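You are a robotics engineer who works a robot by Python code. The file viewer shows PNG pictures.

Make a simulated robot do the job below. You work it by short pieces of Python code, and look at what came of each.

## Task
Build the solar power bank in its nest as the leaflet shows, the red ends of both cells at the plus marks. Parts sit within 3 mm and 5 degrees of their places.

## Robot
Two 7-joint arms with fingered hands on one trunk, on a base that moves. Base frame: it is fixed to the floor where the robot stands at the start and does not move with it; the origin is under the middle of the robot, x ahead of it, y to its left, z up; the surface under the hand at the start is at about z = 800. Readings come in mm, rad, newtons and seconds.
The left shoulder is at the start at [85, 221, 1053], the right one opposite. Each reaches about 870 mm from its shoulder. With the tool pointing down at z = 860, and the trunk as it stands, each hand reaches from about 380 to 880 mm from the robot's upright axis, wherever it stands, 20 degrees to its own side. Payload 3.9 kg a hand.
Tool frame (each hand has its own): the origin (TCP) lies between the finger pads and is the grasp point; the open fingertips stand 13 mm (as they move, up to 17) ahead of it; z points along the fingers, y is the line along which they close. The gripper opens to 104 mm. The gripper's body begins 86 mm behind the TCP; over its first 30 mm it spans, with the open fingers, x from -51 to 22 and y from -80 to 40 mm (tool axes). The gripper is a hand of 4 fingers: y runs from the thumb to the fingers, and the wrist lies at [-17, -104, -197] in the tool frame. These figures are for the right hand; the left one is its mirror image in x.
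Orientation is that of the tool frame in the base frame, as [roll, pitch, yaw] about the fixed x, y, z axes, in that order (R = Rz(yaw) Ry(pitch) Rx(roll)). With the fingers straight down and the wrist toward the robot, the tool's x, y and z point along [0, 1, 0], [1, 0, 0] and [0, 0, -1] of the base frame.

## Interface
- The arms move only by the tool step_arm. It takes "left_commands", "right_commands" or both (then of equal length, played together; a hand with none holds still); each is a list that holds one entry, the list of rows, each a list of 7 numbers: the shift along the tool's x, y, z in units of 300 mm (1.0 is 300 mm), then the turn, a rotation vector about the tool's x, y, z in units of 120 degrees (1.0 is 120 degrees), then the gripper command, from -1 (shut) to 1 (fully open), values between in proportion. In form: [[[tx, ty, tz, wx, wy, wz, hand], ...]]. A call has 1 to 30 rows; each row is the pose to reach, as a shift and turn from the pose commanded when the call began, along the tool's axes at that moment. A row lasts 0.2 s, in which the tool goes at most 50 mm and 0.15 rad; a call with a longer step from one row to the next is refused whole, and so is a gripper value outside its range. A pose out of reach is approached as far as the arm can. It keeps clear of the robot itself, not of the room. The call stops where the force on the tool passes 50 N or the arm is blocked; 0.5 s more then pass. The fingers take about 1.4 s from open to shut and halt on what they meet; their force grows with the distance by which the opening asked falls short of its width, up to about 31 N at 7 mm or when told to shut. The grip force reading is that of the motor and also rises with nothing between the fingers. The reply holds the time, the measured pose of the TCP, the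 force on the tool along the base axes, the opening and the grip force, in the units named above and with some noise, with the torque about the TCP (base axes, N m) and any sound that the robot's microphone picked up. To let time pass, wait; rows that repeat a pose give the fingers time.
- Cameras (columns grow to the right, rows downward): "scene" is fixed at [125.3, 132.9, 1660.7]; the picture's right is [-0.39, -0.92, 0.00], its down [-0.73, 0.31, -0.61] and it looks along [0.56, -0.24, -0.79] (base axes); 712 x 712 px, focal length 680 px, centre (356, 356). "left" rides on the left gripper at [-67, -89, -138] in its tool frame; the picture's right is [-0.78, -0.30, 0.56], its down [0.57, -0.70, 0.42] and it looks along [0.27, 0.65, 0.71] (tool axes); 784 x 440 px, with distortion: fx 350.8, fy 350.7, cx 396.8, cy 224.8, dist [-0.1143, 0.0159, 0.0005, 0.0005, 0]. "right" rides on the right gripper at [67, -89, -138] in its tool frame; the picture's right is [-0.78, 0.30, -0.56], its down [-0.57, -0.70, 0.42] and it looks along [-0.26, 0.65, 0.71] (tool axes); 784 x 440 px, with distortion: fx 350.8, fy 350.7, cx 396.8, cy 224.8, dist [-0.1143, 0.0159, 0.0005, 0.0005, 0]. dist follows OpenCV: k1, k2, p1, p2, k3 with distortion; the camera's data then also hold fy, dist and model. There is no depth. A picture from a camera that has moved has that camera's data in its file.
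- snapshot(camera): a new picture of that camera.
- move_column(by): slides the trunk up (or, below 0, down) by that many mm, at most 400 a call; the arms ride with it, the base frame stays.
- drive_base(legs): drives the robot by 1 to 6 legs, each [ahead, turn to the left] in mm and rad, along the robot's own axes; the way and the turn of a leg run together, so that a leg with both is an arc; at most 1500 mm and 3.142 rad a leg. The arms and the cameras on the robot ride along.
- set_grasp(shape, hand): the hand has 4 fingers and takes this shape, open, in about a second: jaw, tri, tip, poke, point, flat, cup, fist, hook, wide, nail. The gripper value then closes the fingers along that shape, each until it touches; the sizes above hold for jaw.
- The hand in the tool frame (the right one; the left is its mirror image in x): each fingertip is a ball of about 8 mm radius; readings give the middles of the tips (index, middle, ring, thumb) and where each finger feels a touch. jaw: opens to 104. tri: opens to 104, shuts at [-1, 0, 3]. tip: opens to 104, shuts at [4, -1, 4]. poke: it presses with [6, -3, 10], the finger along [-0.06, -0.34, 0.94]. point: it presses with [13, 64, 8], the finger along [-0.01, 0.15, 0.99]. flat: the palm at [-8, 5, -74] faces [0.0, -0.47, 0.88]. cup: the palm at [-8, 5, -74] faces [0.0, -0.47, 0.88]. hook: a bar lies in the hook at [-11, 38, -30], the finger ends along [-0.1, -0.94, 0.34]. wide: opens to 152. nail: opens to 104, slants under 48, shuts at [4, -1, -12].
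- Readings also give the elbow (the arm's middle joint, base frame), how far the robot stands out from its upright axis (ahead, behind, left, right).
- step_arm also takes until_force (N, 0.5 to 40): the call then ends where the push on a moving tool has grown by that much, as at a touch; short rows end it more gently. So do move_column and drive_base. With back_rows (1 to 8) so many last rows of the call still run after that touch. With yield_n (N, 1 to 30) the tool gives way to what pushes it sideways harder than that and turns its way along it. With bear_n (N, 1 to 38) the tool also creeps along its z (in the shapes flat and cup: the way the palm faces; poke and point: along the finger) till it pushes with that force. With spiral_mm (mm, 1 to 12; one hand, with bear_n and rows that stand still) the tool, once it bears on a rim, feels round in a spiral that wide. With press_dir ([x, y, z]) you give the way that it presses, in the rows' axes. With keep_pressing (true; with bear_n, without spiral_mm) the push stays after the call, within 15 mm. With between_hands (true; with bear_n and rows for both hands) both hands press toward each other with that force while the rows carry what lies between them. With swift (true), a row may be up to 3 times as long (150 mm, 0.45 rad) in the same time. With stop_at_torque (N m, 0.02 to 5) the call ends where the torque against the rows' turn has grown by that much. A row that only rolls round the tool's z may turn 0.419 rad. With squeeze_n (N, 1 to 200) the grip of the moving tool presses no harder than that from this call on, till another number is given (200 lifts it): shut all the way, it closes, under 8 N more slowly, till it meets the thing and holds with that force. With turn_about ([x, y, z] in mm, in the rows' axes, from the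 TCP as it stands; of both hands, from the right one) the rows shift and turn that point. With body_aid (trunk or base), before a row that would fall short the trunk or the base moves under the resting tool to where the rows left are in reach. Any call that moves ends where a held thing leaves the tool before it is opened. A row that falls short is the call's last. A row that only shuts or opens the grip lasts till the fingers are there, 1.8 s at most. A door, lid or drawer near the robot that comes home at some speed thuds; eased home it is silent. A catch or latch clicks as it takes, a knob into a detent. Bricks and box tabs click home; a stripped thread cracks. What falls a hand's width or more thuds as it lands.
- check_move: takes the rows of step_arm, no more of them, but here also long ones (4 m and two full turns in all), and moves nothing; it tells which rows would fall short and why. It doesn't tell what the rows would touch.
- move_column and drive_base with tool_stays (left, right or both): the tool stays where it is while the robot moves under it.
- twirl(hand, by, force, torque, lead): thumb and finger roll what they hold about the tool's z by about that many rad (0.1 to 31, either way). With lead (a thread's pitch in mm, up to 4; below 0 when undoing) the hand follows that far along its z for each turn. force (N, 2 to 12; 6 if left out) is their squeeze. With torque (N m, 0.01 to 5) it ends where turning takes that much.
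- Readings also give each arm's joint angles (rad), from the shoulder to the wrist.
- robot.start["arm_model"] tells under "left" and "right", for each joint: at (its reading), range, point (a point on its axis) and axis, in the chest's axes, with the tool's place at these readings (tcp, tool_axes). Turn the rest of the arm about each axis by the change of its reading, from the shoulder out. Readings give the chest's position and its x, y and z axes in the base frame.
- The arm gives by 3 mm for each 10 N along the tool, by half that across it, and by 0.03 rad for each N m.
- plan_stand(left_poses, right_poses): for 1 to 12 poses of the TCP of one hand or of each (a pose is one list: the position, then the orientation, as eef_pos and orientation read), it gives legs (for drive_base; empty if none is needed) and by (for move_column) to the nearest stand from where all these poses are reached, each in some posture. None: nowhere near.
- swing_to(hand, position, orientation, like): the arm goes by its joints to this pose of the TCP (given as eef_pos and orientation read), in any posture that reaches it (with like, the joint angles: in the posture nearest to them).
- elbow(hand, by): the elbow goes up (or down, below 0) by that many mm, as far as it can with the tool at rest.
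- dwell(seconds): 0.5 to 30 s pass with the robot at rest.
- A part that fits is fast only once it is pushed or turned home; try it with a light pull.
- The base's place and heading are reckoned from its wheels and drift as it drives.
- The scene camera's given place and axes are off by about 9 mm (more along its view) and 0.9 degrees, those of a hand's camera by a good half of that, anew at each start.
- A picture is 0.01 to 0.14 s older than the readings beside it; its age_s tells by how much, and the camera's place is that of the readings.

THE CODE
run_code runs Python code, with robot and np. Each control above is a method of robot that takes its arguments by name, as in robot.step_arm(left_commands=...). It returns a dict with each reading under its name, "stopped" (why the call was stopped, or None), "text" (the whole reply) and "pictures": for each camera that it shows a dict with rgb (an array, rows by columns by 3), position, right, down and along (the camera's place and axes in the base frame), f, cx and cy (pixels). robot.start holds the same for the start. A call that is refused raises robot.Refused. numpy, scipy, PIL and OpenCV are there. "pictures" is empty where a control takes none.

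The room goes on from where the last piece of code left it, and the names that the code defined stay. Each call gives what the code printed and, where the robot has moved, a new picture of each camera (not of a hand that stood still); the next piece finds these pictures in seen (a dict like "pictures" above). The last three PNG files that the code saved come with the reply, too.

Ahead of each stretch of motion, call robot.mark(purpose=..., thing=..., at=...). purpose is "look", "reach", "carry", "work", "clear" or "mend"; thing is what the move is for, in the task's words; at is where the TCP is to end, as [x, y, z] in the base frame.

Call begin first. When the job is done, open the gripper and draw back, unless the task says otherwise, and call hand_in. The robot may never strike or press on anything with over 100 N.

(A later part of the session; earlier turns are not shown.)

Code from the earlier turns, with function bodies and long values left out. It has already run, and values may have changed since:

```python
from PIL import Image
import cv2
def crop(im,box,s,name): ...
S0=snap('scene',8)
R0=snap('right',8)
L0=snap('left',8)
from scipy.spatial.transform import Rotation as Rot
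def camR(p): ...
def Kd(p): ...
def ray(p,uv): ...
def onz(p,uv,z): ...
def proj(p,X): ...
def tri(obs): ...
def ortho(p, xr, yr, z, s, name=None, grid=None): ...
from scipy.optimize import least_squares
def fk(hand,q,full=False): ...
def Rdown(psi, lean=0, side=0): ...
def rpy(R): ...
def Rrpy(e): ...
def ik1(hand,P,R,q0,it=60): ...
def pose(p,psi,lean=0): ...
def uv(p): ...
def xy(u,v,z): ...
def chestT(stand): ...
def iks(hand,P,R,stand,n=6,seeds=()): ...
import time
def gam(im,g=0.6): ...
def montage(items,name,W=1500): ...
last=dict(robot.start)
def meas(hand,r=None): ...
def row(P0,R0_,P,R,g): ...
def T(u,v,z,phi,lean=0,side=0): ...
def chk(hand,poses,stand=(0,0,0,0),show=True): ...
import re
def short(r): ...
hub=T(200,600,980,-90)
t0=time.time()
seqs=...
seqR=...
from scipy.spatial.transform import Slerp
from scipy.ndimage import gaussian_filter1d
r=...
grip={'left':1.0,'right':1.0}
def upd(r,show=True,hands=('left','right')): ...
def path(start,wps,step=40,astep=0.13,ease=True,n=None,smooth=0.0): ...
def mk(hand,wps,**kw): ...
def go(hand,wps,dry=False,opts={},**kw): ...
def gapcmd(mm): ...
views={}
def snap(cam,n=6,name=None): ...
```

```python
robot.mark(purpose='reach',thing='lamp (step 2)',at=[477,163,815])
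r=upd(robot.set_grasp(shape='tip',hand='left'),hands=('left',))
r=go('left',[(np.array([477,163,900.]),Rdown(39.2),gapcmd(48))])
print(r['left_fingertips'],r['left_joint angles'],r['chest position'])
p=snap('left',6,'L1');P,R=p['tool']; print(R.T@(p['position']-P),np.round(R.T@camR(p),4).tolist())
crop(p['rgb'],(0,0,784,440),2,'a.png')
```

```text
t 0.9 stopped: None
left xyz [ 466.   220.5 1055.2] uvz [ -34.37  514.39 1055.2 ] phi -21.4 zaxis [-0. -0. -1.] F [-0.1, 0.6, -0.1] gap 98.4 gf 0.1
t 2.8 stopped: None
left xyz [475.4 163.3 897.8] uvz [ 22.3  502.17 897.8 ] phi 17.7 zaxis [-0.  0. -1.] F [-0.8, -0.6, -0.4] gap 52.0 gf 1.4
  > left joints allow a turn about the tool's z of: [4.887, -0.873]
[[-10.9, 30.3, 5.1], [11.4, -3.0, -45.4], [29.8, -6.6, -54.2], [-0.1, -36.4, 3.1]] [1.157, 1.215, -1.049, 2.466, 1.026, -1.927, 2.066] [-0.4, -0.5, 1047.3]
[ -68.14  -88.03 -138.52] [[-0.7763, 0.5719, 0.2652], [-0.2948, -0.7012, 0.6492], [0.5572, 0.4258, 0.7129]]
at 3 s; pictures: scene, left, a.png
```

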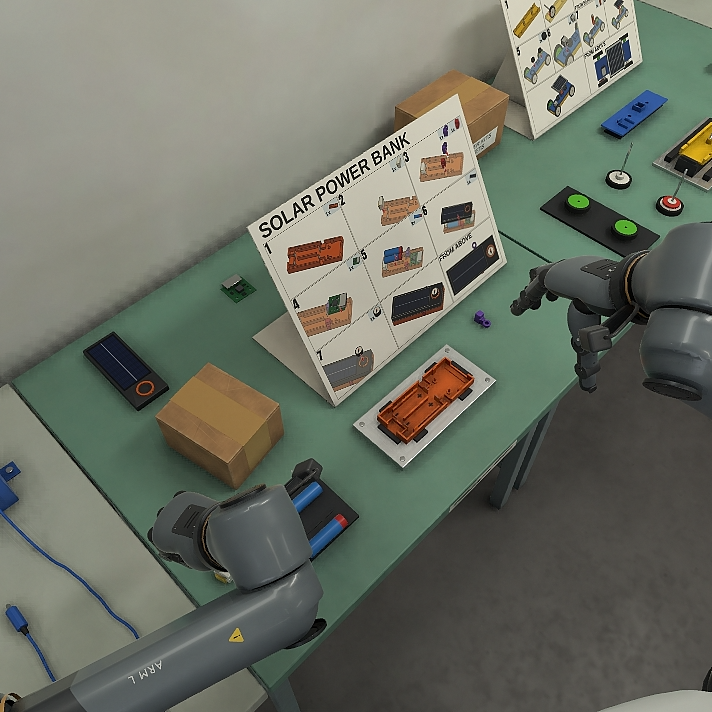

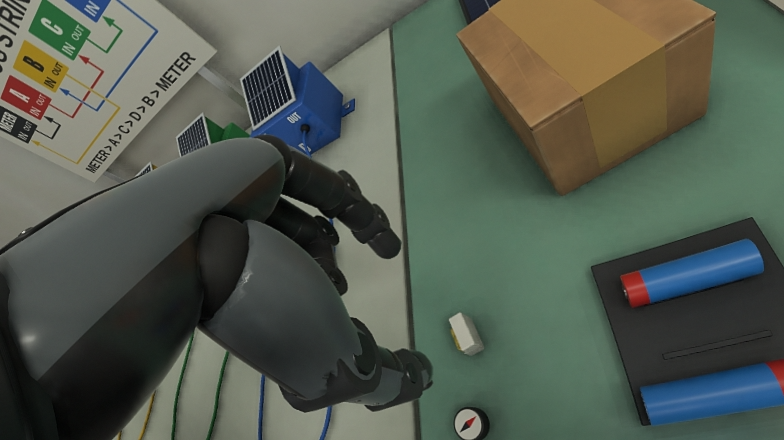

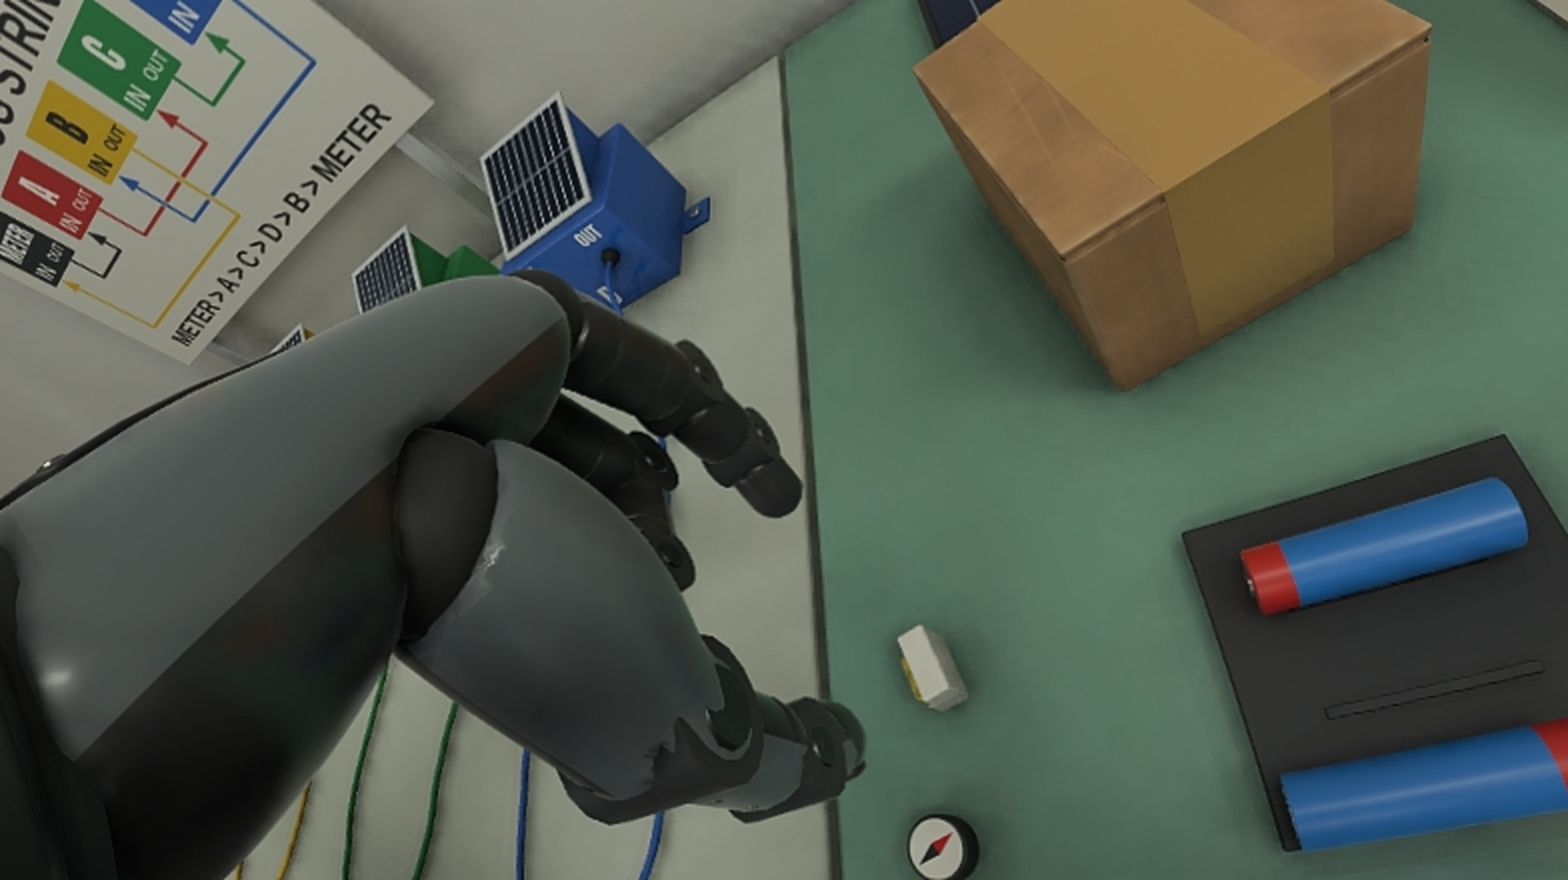

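```python
snap('scene',8,'S1')
montage([(gam(views['L1']['rgb'],.8),(435,300,500,370),10),(gam(views['L1']['rgb'],.8),(440,395,505,440),10),(gam(views['L1']['rgb'],.6),(350,215,420,275),8),(gam(views['L1']['rgb'],.6),(375,335,445,405),8)],'a.png')
ortho(views['L1'],(380,780),(-60,330),800,3,'b.png',50)
ortho(views['L0'],(380,780),(-60,330),800,3,'c.png',50)
p=views['L1'];P,R=p['tool']
print(proj(p,P+p['tips']@R.T))
p=views['L0'];P,R=p['tool']
print(proj(p,P+np.array(robot.start['left_fingertips'])@R.T))
```

```text
[[398.08 244.48]
 [311.84 286.87]
 [266.01 310.65]
 [421.36 366.93]]
[[382.95 204.65]
 [355.1  226.72]
 [324.19 246.11]
 [437.26 419.59]]
at 3 s; pictures: a.png, b.png, c.png
```

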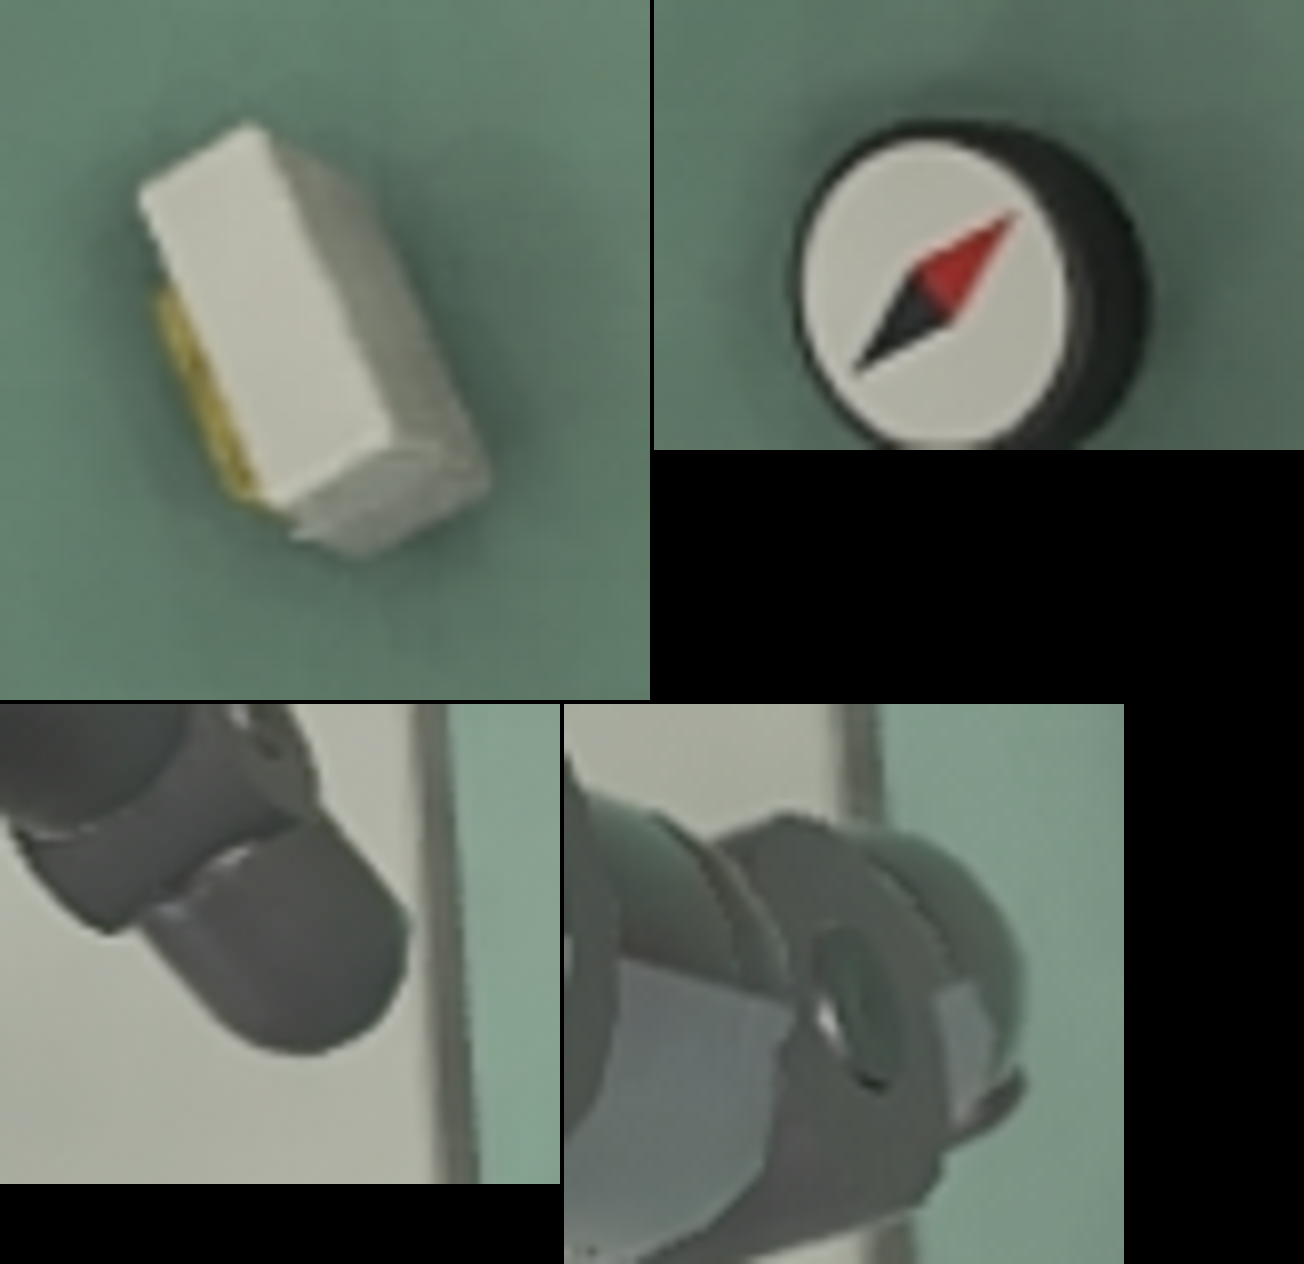

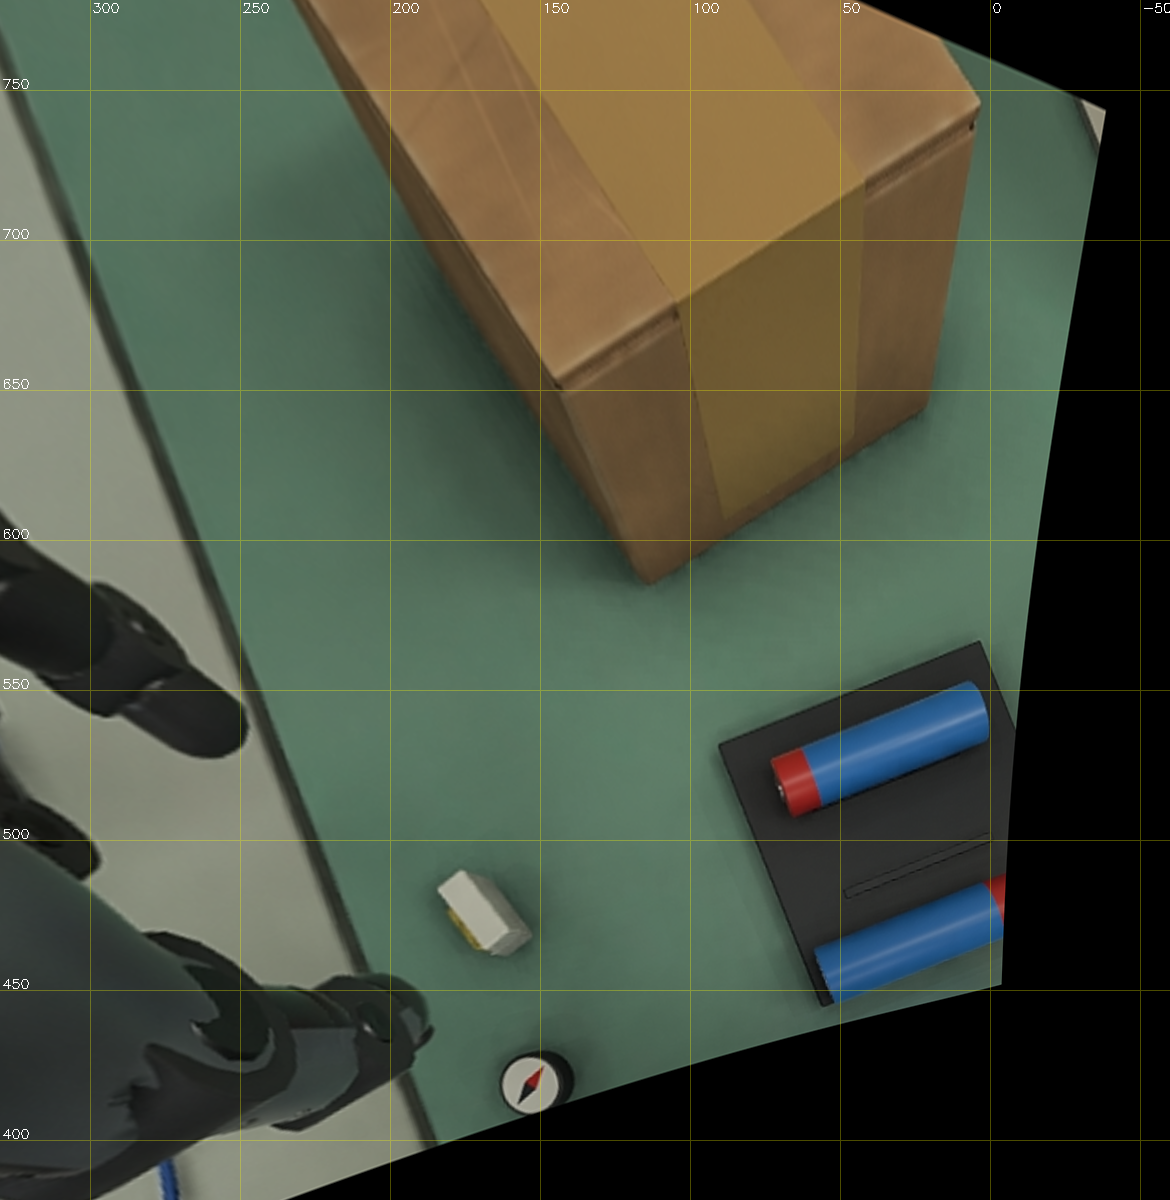

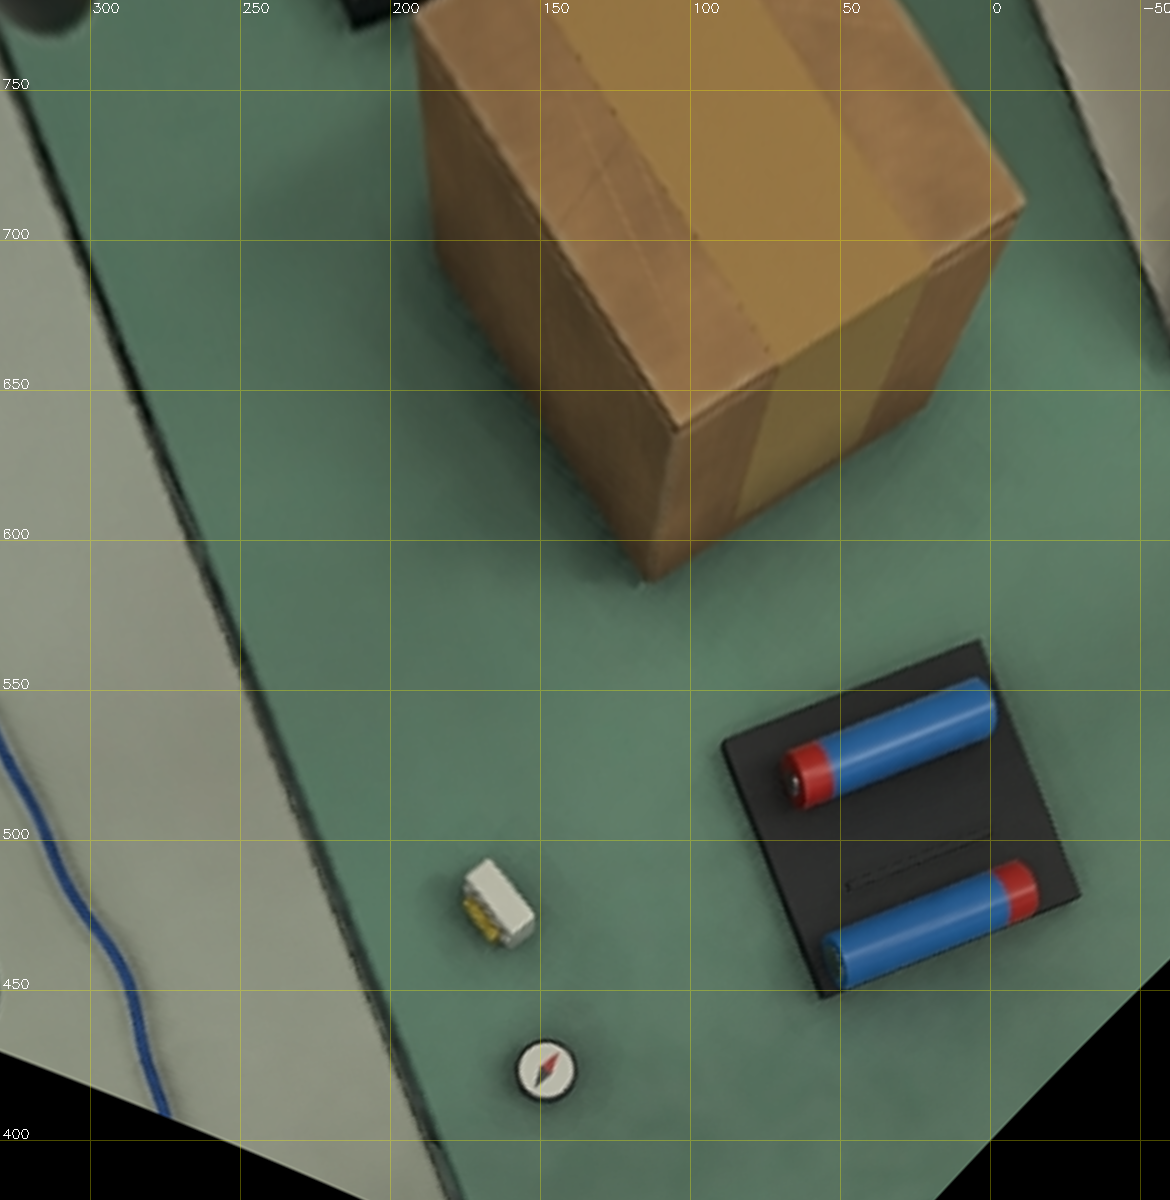

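```python
feat={'matFL':(532,90,803),'matFR':(566,4,803),'matNR':(481,-30,803),'comp':(419,149,810),
 'tapeL':(607,89,803),'tapeR':(634,45,803),'ringC':(800,195,812),'leafFoot':(838,8,800),
 'scrFL':(612,-88,810),'scrNL':(536,-118,810),'scrFR':(686,-266,810),'scrNR':(610,-297,810)}
def sheet(names,vnames,name,half=12,s=8,g=0.8,pts=None,cams=None):
    pts=pts or feat; tiles=[]; org={}
    W=2*half*s
    M=np.zeros((len(vnames)*(W+4),len(names)*(W+4),3),np.uint8)
    for j,vn in enumerate(vnames):
        p=(cams or views)[vn]
        for i,n in enumerate(names):
            c=proj(p,pts[n])[0]; x0,y0=int(round(c[0]))-half,int(round(c[1]))-half
            Hh,Ww=p['rgb'].shape[:2]
            if not(0<c[0]<Ww and 0<c[1]<Hh): continue
            A=np.float32([[1/s,0,x0],[0,1/s,y0]])
            t=cv2.warpAffine(gam(p['rgb'],g),A,(W,W),flags=cv2.INTER_CUBIC|cv2.WARP_INVERSE_MAP)
            cv2.putText(t,vn+' '+n,(2,12),0,0.45,(255,255,0),1)
            X0,Y0=i*(W+4),j*(W+4); M[Y0:Y0+W,X0:X0+W]=t; org[(vn,n)]=(X0,Y0,x0,y0,s,W)
    Image.fromarray(M).save(name); return org
def pick(org,vn,n,X,Y):
    X0,Y0,x0,y0,s,W=org[(vn,n)]; assert 0<=X-X0<=W and 0<=Y-Y0<=W,(vn,n); return (x0+(X-X0)/s,y0+(Y-Y0)/s)
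vn=['L0','L1','S0','R0']
oa=sheet(['matFL','matFR','matNR','comp','tapeL','tapeR'],vn,'a.png',half=14,s=8)
ob=sheet(['ringC','leafFoot','scrFL','scrNL','scrFR','scrNR'],['L0','S0','R0'],'b.png',half=14,s=8)
```

```text
at 3 s; pictures: a.png, b.png
```

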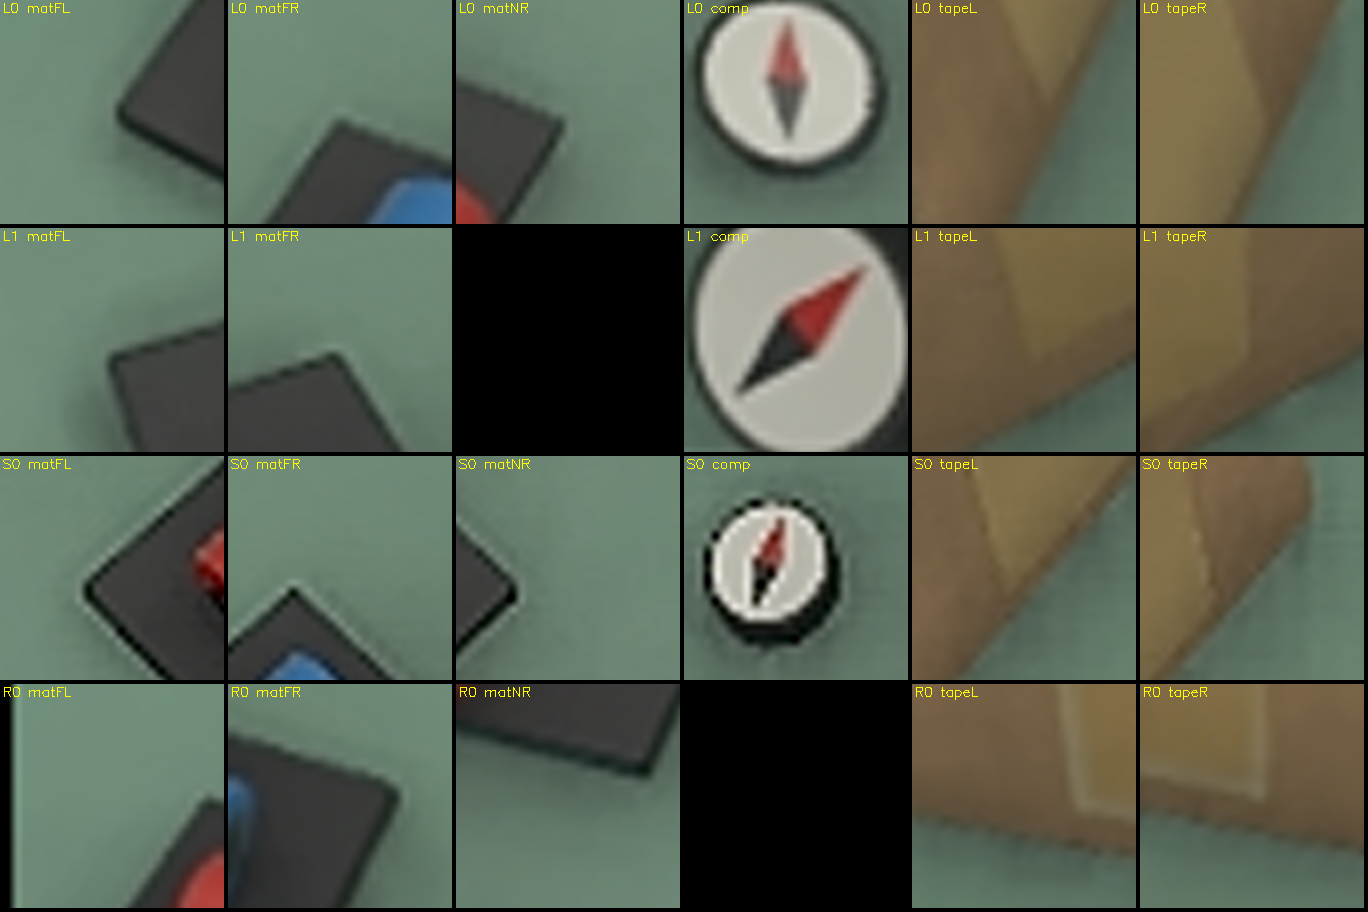

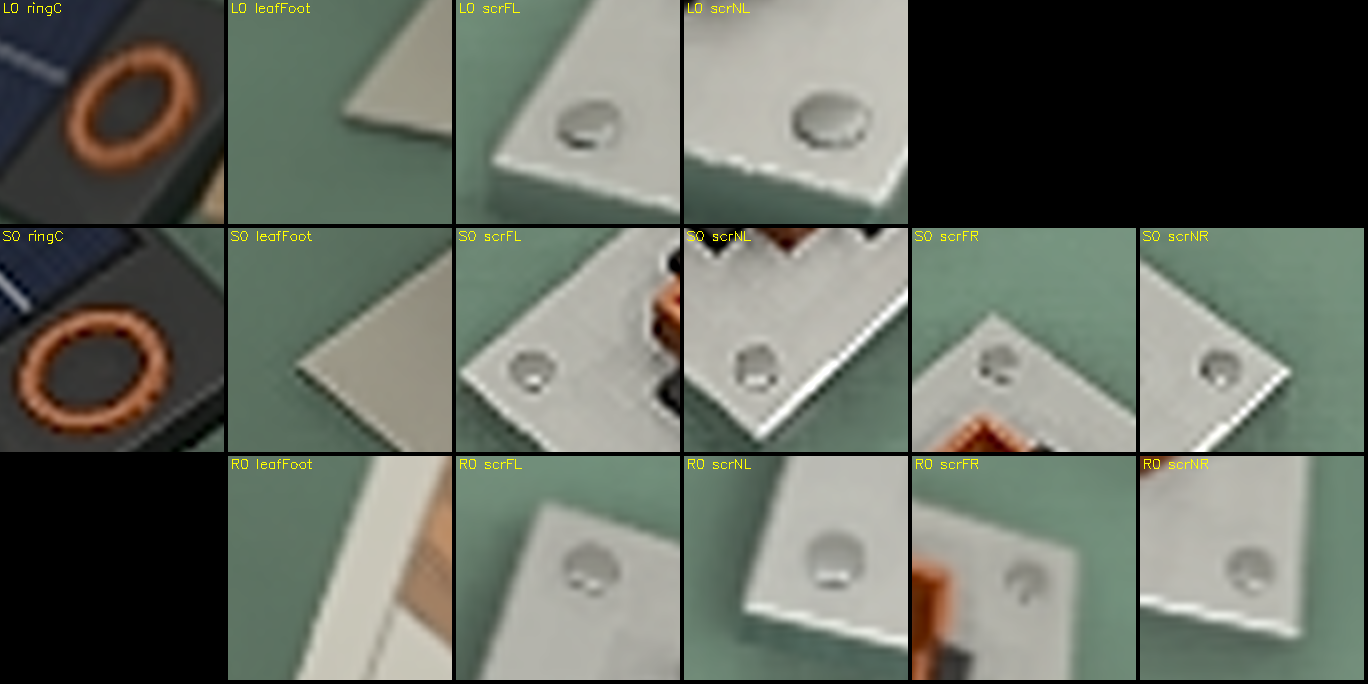

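```python
OBS=[]
def add(org,lst,sig=0.4):
    for vn,n,X,Y in lst: OBS.append((vn,n,pick(org,vn,n,X,Y),sig))
add(oa,[('L0','matFL',116,112),('L1','matFL',107,357),('S0','matFL',81,588),('R0','matFL',207,796),
 ('L0','matFR',339,117),('L1','matFR',337,350),('S0','matFR',294,586),('R0','matFR',402,790),
 ('L0','matNR',567,122),('S0','matNR',519,590),('R0','matNR',650,770)],0.4)
add(oa,[('L0','comp',788,80),('L1','comp',801,332),('S0','comp',769,563)],0.25)
add(oa,[('L0','tapeL',1048,107),('L1','tapeL',1035,360),('S0','tapeL',1011,595),('R0','tapeL',1078,810),('L0','tapeR',1262,128),('L1','tapeR',1248,352),('S0','tapeR',1214,598),('R0','tapeR',1264,800)],0.7)
add(ob,[('L0','ringC',132,106),('S0','ringC',95,369),('L0','leafFoot',340,112),('S0','leafFoot',295,363),
 ('L0','scrFL',590,124),('S0','scrFL',533,371),('R0','scrFL',591,568),('L0','scrNL',832,120),('S0','scrNL',757,368),('R0','scrNL',835,560),
 ('S0','scrFR',999,364),('R0','scrFR',1026,582),('S0','scrNR',1221,369),('R0','scrNR',1250,570)],0.35)
for n,x in dict(plFL=(620,-78,810),plNL=(524,-114,810),plFR=(698,-270,810),plNR=(603,-307,810)).items(): feat[n]=x
for vn,n,m,X,Y in [('L0','plFL','scrFL',491,160),('S0','plFL','scrFL',458,373),('R0','plFL','scrFL',542,500),('L0','plNL','scrNL',878,206),('S0','plNL','scrNL',760,440),('R0','plNL','scrNL',743,608),('S0','plFR','scrFR',992,313),('R0','plFR','scrFR',1078,549),('S0','plNR','scrNR',1292,372),('R0','plNR','scrNR',1300,637)]:
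    OBS.append((vn,n,pick(ob,vn,m,X,Y),0.4))
SAMEZ=[['matFL','matFR','matNR'],['scrFL','scrNL','scrFR','scrNR'],['plFL','plNL','plFR','plNR'],['tapeL','tapeR']]
Mn=np.array([[-0.7759,0.5724,0.2652],[-0.2960,-0.7012,0.6487],[0.5571,0.4250,0.7134]]);u_,_,v_=np.linalg.svd(Mn);Mn=u_@v_
MOUNT={'left':(np.array([-67.2,-88.4,-138.2]),Mn),'right':(np.array([67.2,-88.4,-138.2]),np.diag([-1,1,1.])@Mn@np.diag([-1,1,1.]))}
def toolpose(p):
    t,M=MOUNT[p['cam']]; R=camR(p)@M.T; return p['position']-R@t,R
TIPOBS=[('L1',0,(387.5,245.2),2.0),('L1',3,(414.5,370),3.5)]
CAL={'left':np.zeros(6),'right':np.zeros(6),'scene':np.zeros(6)}
def corr(p,c=None):
    c=CAL[p['cam']] if c is None else c
    R=camR(p); q=dict(p); R2=R@Rot.from_rotvec(c[3:]/1000).as_matrix()
    q['position']=p['position']+R@c[:3]; q['right'],q['down'],q['along']=R2.T; return q
def BA(verbose=True):
    names=sorted({o[1] for o in OBS}); cams=['left','right','scene']
    x0=np.r_[np.concatenate([CAL[c] for c in cams]),np.concatenate([feat[n] for n in names])]
    def f(x):
        C={c:x[6*i:6*i+6] for i,c in enumerate(cams)}; X={n:x[18+3*i:21+3*i] for i,n in enumerate(names)}
        Vw={k:corr(views[k],C[views[k]['cam']]) for k in {o[0] for o in OBS}|{o[0] for o in TIPOBS}}
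        r=[(proj(Vw[v],X[n])[0]-px)/s for v,n,px,s in OBS]
        for v,i,px,s in TIPOBS:
            P,R=toolpose(views[v]); r.append((proj(Vw[v],P+R@views[v]['tips'][i])[0]-px)/s)
        for g in SAMEZ:
            z=np.array([X[n][2] for n in g]); r.append((z-z.mean())/0.2)
        for c in cams: r.append(C[c]/(np.array([5,5,8,9,9,9]) if c=='scene' else np.array([3,3,4,5,5,5])))
        return np.concatenate(r)
    s=least_squares(f,x0,loss='soft_l1')
    sd=np.sqrt(np.diag(np.linalg.inv(s.jac.T@s.jac)))
    for i,c in enumerate(cams): CAL[c]=s.x[6*i:6*i+6]; print(c,CAL[c],'+-',sd[6*i:6*i+6])
    for i,n in enumerate(names):
        feat[n]=s.x[18+3*i:21+3*i]
        if verbose: print(n,feat[n],sd[18+3*i:21+3*i])
    r=s.fun[:2*len(OBS)].reshape(-1,2); print('rms',np.sqrt((r**2).mean()),[(o[0],o[1],x.round(1)) for o,x in zip(OBS,r) if np.abs(x).max()>2],'tips',s.fun[2*len(OBS):2*len(OBS)+2*len(TIPOBS)])
BA()
C=lambda k: corr(views[k])
l0={'A':(548+11.7-.5,303+10.7-.5),'B':(548+35.5-.5,303+18.3-.5),'C':(548+32.5-.5,303+27.7-.5),'D':(548+9-.5,303+19.3-.5)}
l1={'A':(435+25.5-.5,300+11.8-.5),'B':(435+39.5-.5,300+44.3-.5),'C':(435+27.5-.5,300+51.5-.5),'D':(435+13.5-.5,300+19.3-.5)}
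for k in 'ABCD': print(k,tri([(C('L0'),l0[k]),(C('L1'),l1[k])]))
```

```text
left [ 4.44 -0.59  3.25  0.85 -2.43 -3.31] +- [1.58 1.06 2.21 3.34 3.15 3.47]
right [ -2.6    0.37 -10.9   -0.77   0.87  -1.51] +- [2.86 2.01 2.73 3.93 4.02 3.44]
scene [ 3.11 -7.28  6.38 -4.54  4.75  4.54] +- [3.99 5.26 4.11 5.47 3.96 3.96]
comp [423.71 145.06 811.85] [0.79 1.01 2.1 ]
leafFoot [832.93   9.19 803.7 ] [4.77 1.8  5.31]
matFL [531.63  88.3  805.81] [0.92 1.   2.67]
matFR [565.36   4.77 805.76] [1.09 1.21 2.67]
matNR [481.53 -28.68 805.75] [1.06 1.31 2.68]
plFL [612.24 -74.11 812.75] [1.45 1.54 2.93]
plFR [ 691.22 -269.14  812.71] [2.28 2.55 2.93]
plNL [ 520.33 -110.82  812.66] [1.29 1.62 2.92]
plNR [ 598.6  -306.47  812.7 ] [2.06 2.68 2.94]
ringC [791.23 188.51 817.26] [5.49 1.42 6.17]
scrFL [606.94 -86.37 813.84] [1.43 1.57 2.92]
scrFR [ 677.91 -263.63  813.85] [2.22 2.5  2.93]
scrNL [ 532.36 -116.25  813.86] [1.31 1.64 2.92]
scrNR [ 603.57 -293.55  813.85] [2.02 2.59 2.93]
tapeL [599.96  85.31 811.48] [1.33 1.07 2.86]
tapeR [626.37  45.56 811.49] [1.54 1.17 2.87]
rms 0.41667770079987765 [] tips [ 1.93 -0.44 -0.43 -0.12]
A (array([490.04, 163.95, 817.42]), [np.float64(0.06242711867521614), np.float64(0.06242711867511677)])
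B (array([471.22, 148.77, 819.22]), [np.float64(0.39375182336938275), np.float64(0.39375182336955494)])
C (array([465.26, 156.09, 818.53]), [np.float64(0.3606213280529898), np.float64(0.36062132805302793)])
D (array([483.51, 170.69, 819.07]), [np.float64(0.13184625005926526), np.float64(0.1318462500593232)])
at 3 s; pictures: none, as the robot has not moved
```

```python
print(toolpose(views['L1'])[0],views['L1']['tool'][0],toolpose(views['L0'])[0],views['L0']['tool'][0],toolpose(views['R0'])[0],views['R0']['tool'][0])
lastpic={'left':views['L1'],'right':views['R0']}
_upd=upd
def upd(r,show=True,hands=('left','right')):
    _upd(r,show,hands)
    for h in ('left','right'):
        p=r.get('pictures',{}).get(h)
        if p is None: p=robot.snapshot(camera=h)['pictures'][h]
        p=dict(p);p['cam']=h;lastpic[h]=p
        if show and h in hands:
            P,R=toolpose(p); print('   cam-derived',P,'uvz',uv(P),'phi %.2f'%(np.degrees(np.arctan2(R[1,1],R[0,1]))-21.5),np.round(R[:,2],4).tolist(),'tips',r.get(h+'_fingertips'))
    return r
def cur(hand): return toolpose(lastpic[hand])
def mk(hand,wps,**kw):
    P0,R0_=cur(hand)
    wps=[(np.array(w[0],float),w[1],w[2] if len(w)>2 else None) for w in wps]
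    g=grip[hand]; W=[]
    for P,R,gg in wps:
        g=g if gg is None else gg; W.append((P,R,g))
    ps=path((P0,R0_,grip[hand]),W,**kw)
    return [row(P0,R0_,*p) for p in ps],ps
Rg=Rdown(39+12.7); c=np.array([477.5,159.9,842.]); Pg=c-Rg@np.array([-4.5,-2,0])
r=go('left',[(Pg,Rg,gapcmd(38))],step=25)
p=snap('left',8,'L2')
print(Pg, proj(corr(p),toolpose(p)[0]+p['tips']@toolpose(p)[1].T))
crop(gam(p['rgb'],.7),(340,210,520,380),7,'a.png')
```

```text
[476.34 162.87 898.18] [475.4 163.3 897.8] [ 465.73  219.59 1055.15] [ 466.   220.5 1055.2] [ 473.92 -259.76 1071.17] [ 474.2 -257.5 1071.2]
t 4.1 stopped: None
left xyz [476.1 164.8 843. ] uvz [ 21.16 503.37 843.  ] phi 29.9 zaxis [ 0.  0. -1.] F [-0.5, 0.3, -0.5] gap 36.4 gf 0.1
  > left joints allow a turn about the tool's z of: [5.236, -0.524]
   cam-derived [475.83 164.82 841.73] uvz [ 21.04 503.13 841.73] phi 29.93 [-0.0003, -0.0006, -1.0] tips [[-8.6, 25.0, 4.4], [11.6, -3.4, -45.9], [29.8, -6.6, -54.2], [-0.2, -26.5, 3.7]]
[475.21 164.26 842.  ] [[390.09 253.49]
 [299.33 287.98]
 [253.58 311.4 ]
 [406.86 349.01]]
at 4 s; pictures: scene, left, a.png
```

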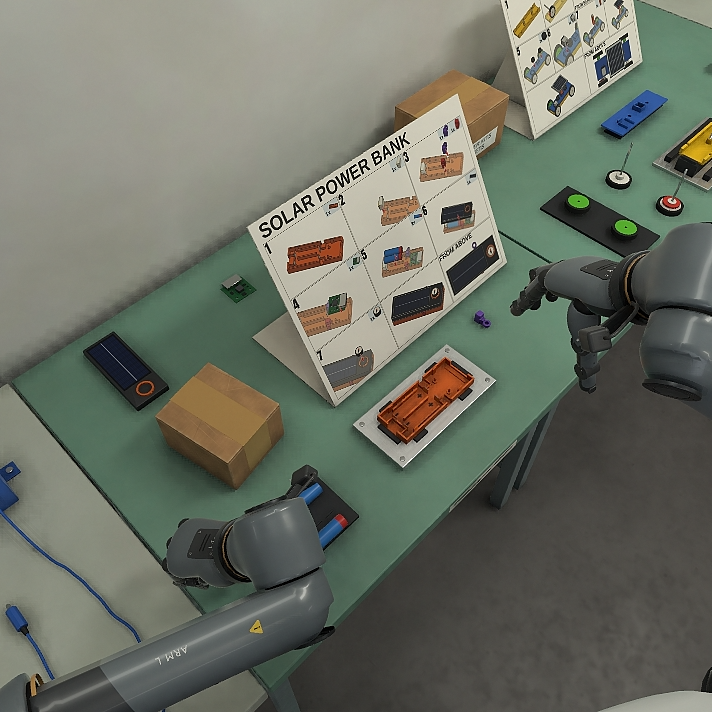

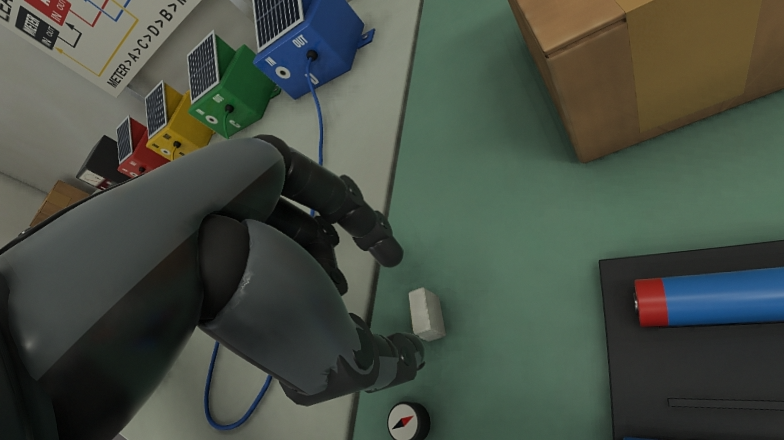

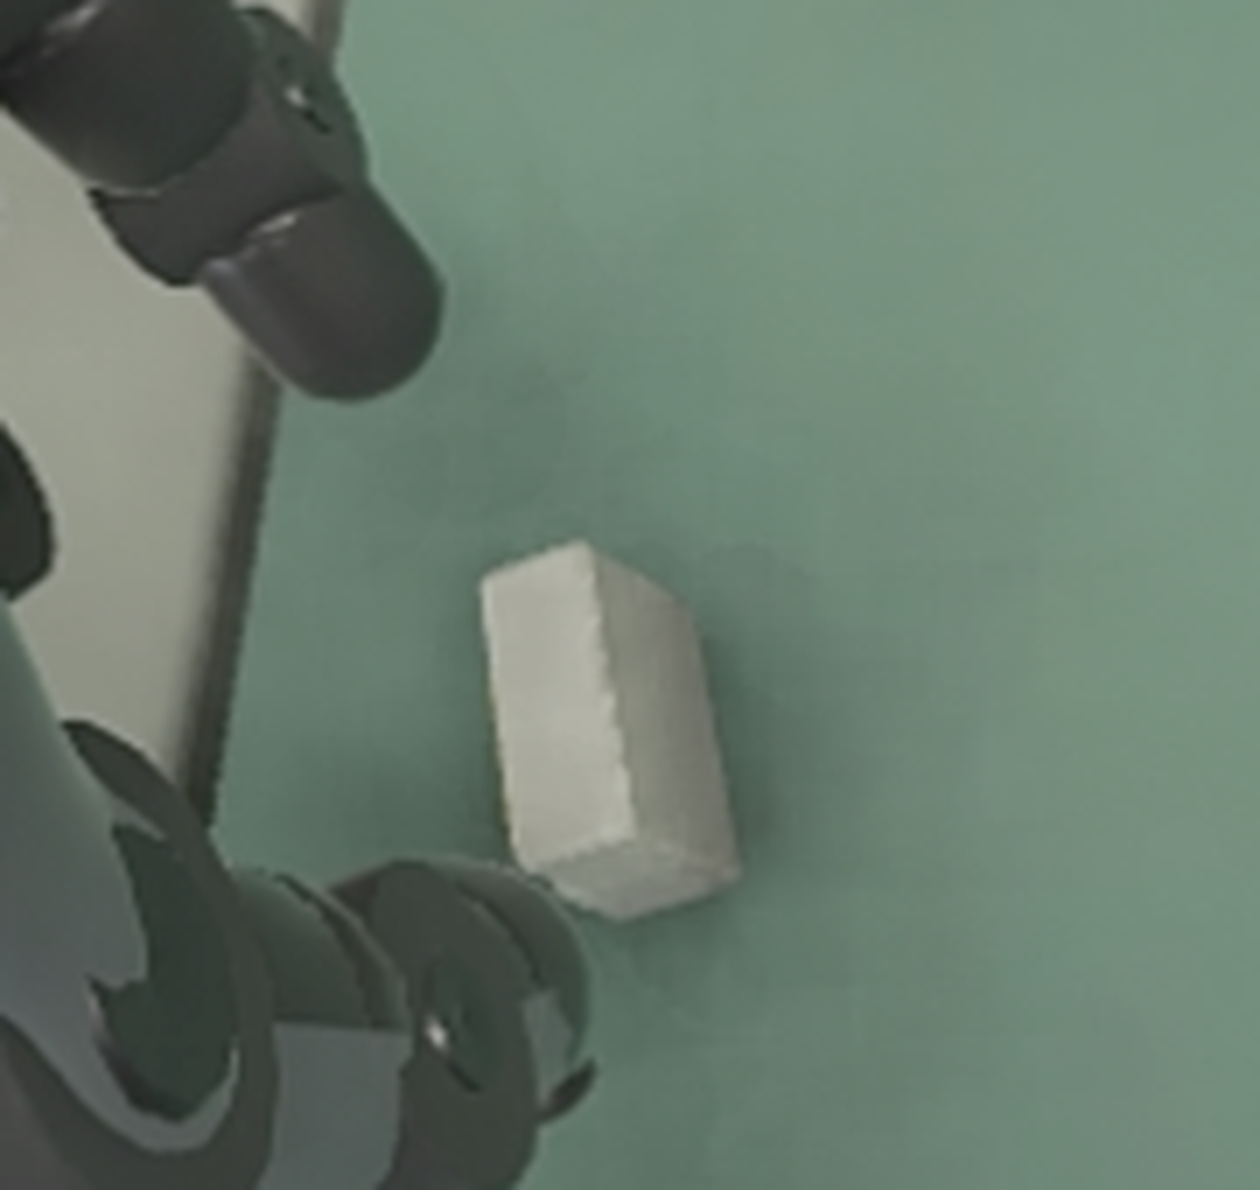

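```python
def cp(X,Y,x0,y0,s): return (x0+(X+.5)/s-.5,y0+(Y+.5)/s-.5)
for k,x in zip('ABCD',[(490,164,818),(471,149,818),(465,156,818),(483.5,171,818)]): feat['lamp'+k]=np.array(x,float)
oa=sheet(['matFL','comp','tapeL','tapeR','lampA','lampB','lampD'],['L2','L1','L0'],'a.png',half=11,s=9)
```

```text
at 4 s; pictures: a.png
```

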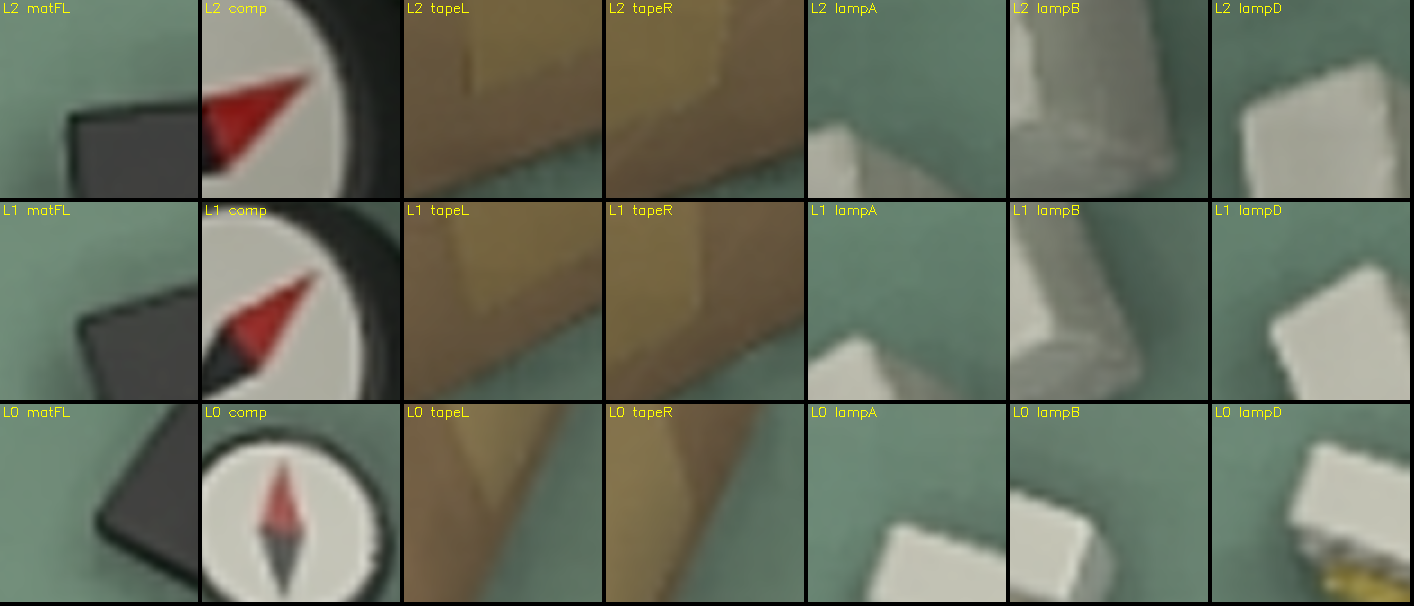

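```python
add(oa,[('L2','matFL',65,114),('L2','comp',213,135)],0.4)
add(oa,[('L2','tapeL',471,97),('L2','tapeR',718,88)],0.7)
add(oa,[('L2','lampA',845,121),('L1','lampA',862,333),('L0','lampA',893,519),('L2','lampB',1042,118),('L1','lampB',1056,335),('L0','lampB',1095,522),('L2','lampD',1239,109),('L1','lampD',1267,323),('L0','lampD',1287,517)],0.5)
SAMEZ.append(['lampA','lampB','lampD'])
TIPOBS+=[('L2',0,(389.6,253.2),1.2),('L2',3,cp(470,975,340,210,7),3.5)]
BA()
A,B,D=feat['lampA'],feat['lampB'],feat['lampD']
print('centre',(B+D)/2,'len',np.linalg.norm(A-B),'w',np.linalg.norm(A-D),'head',np.degrees(np.arctan2(*(A-B)[[1,0]])))
# bottom corner under B
px=cp(742,878,340,210,7)
for z in (800,801,802,803,804): print(z,onz(C('L2'),px,z))
```

```text
left [ 4.26  0.27  3.87  3.58 -1.   -2.45] +- [0.77 0.72 1.76 3.35 2.22 3.28]
right [ -3.99   0.21 -11.07  -1.85   1.41  -0.18] +- [2.87 1.91 2.24 4.04 4.21 3.28]
scene [ 1.98 -6.99  8.23 -5.03  6.08  6.22] +- [3.72 5.16 3.54 5.41 3.79 3.89]
comp [423.87 145.25 812.29] [0.54 0.93 1.23]
lampA [489.79 163.36 818.95] [0.51 0.89 1.34]
lampB [471.21 148.7  818.93] [0.52 0.92 1.33]
lampD [483.84 170.88 818.98] [0.51 0.9  1.34]
leafFoot [830.06   9.12 805.99] [4.56 1.79 4.88]
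matFL [531.29  88.41 806.52] [0.68 0.95 1.82]
matFR [564.47   5.13 806.45] [0.87 1.1  1.82]
matNR [481.01 -28.12 806.46] [0.88 1.21 1.83]
plFL [611.1  -73.67 813.73] [1.28 1.46 2.13]
plFR [ 689.32 -268.11  813.68] [2.11 2.37 2.14]
plNL [ 519.43 -110.07  813.63] [1.15 1.5  2.12]
plNR [ 596.99 -305.12  813.67] [1.93 2.48 2.14]
ringC [789.53 187.61 818.8 ] [5.26 1.4  5.68]
scrFL [605.78 -85.88 814.82] [1.26 1.48 2.12]
scrFR [ 676.06 -262.59  814.83] [2.05 2.33 2.13]
scrNL [ 531.4  -115.49  814.83] [1.16 1.52 2.12]
scrNR [ 601.96 -292.26  814.82] [1.88 2.39 2.13]
tapeL [599.08  85.44 812.23] [1.11 1.02 1.98]
tapeR [625.35  45.4  812.25] [1.32 1.1  1.98]
rms 0.5093610991814441 [] tips [ 1.84 -0.72 -0.39 -0.2   0.27 -0.21  0.06 -0.05]
centre [477.52 159.79 818.95] len 23.667520864980634 w 9.58543107239956 head 38.28002068029979
800 [471.54 149.96 800.  ]
801 [471.56 149.41 801.  ]
802 [471.59 148.85 802.  ]
803 [471.61 148.3  803.  ]
804 [471.63 147.75 804.  ]
at 4 s; pictures: none, as the robot has not moved
```

```python
def grab(hand,P,R,sq,gopen=None,step=14,g=-1.0):
    rows,ps=mk(hand,[(P,R,grip[hand] if gopen is None else gopen)],step=step)
    rows.append(rows[-1][:]); rows.append(rows[-1][:6]+[g])
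    c=robot.check_move(**{hand+'_commands':[rows]}); assert 'every row' in c['text'],c['text']
    r=robot.step_arm(**{hand+'_commands':[rows]},squeeze_n=sq); grip[hand]=g
    return upd(r,hands=(hand,))
Rg=Rdown(49.8); Pg=np.array([477.5,159.8,818.8])-Rg@np.array([-4.2,-1,0])
r=grab('left',Pg,Rg,12)
p=snap('left',8,'L3')
crop(gam(p['rgb'],.7),(340,210,520,380),7,'a.png')
```

```text
t 6.8 stopped: None
left xyz [474.8 162.5 820.4] uvz [ 22.82 501.32 820.4 ] phi 28.2 zaxis [-0.  0. -1.] F [-0.7, 0.5, -0.2] gap 18.4 gf 11.8
  > left_mean force: [0.02, 0.07, -0.01]
  > left_touch: [[-7.7, 10.5, 4.0], -, -, [-0.4, -14.2, 2.0]]
  > right_mean force: [-0.06, 0.08, -0.15]
  > left joints allow a turn about the tool's z of: [5.236, -0.524]
   cam-derived [475.11 161.24 819.48] uvz [ 24.11 501.14 819.48] phi 28.36 [-0.0022, 0.0017, -1.0] tips [[-8.0, 13.9, 4.3], [11.7, -3.2, -49.9], [29.9, -7.5, -58.1], [1.1, -19.4, 2.8]]
at 7 s; pictures: scene, left, a.png
```

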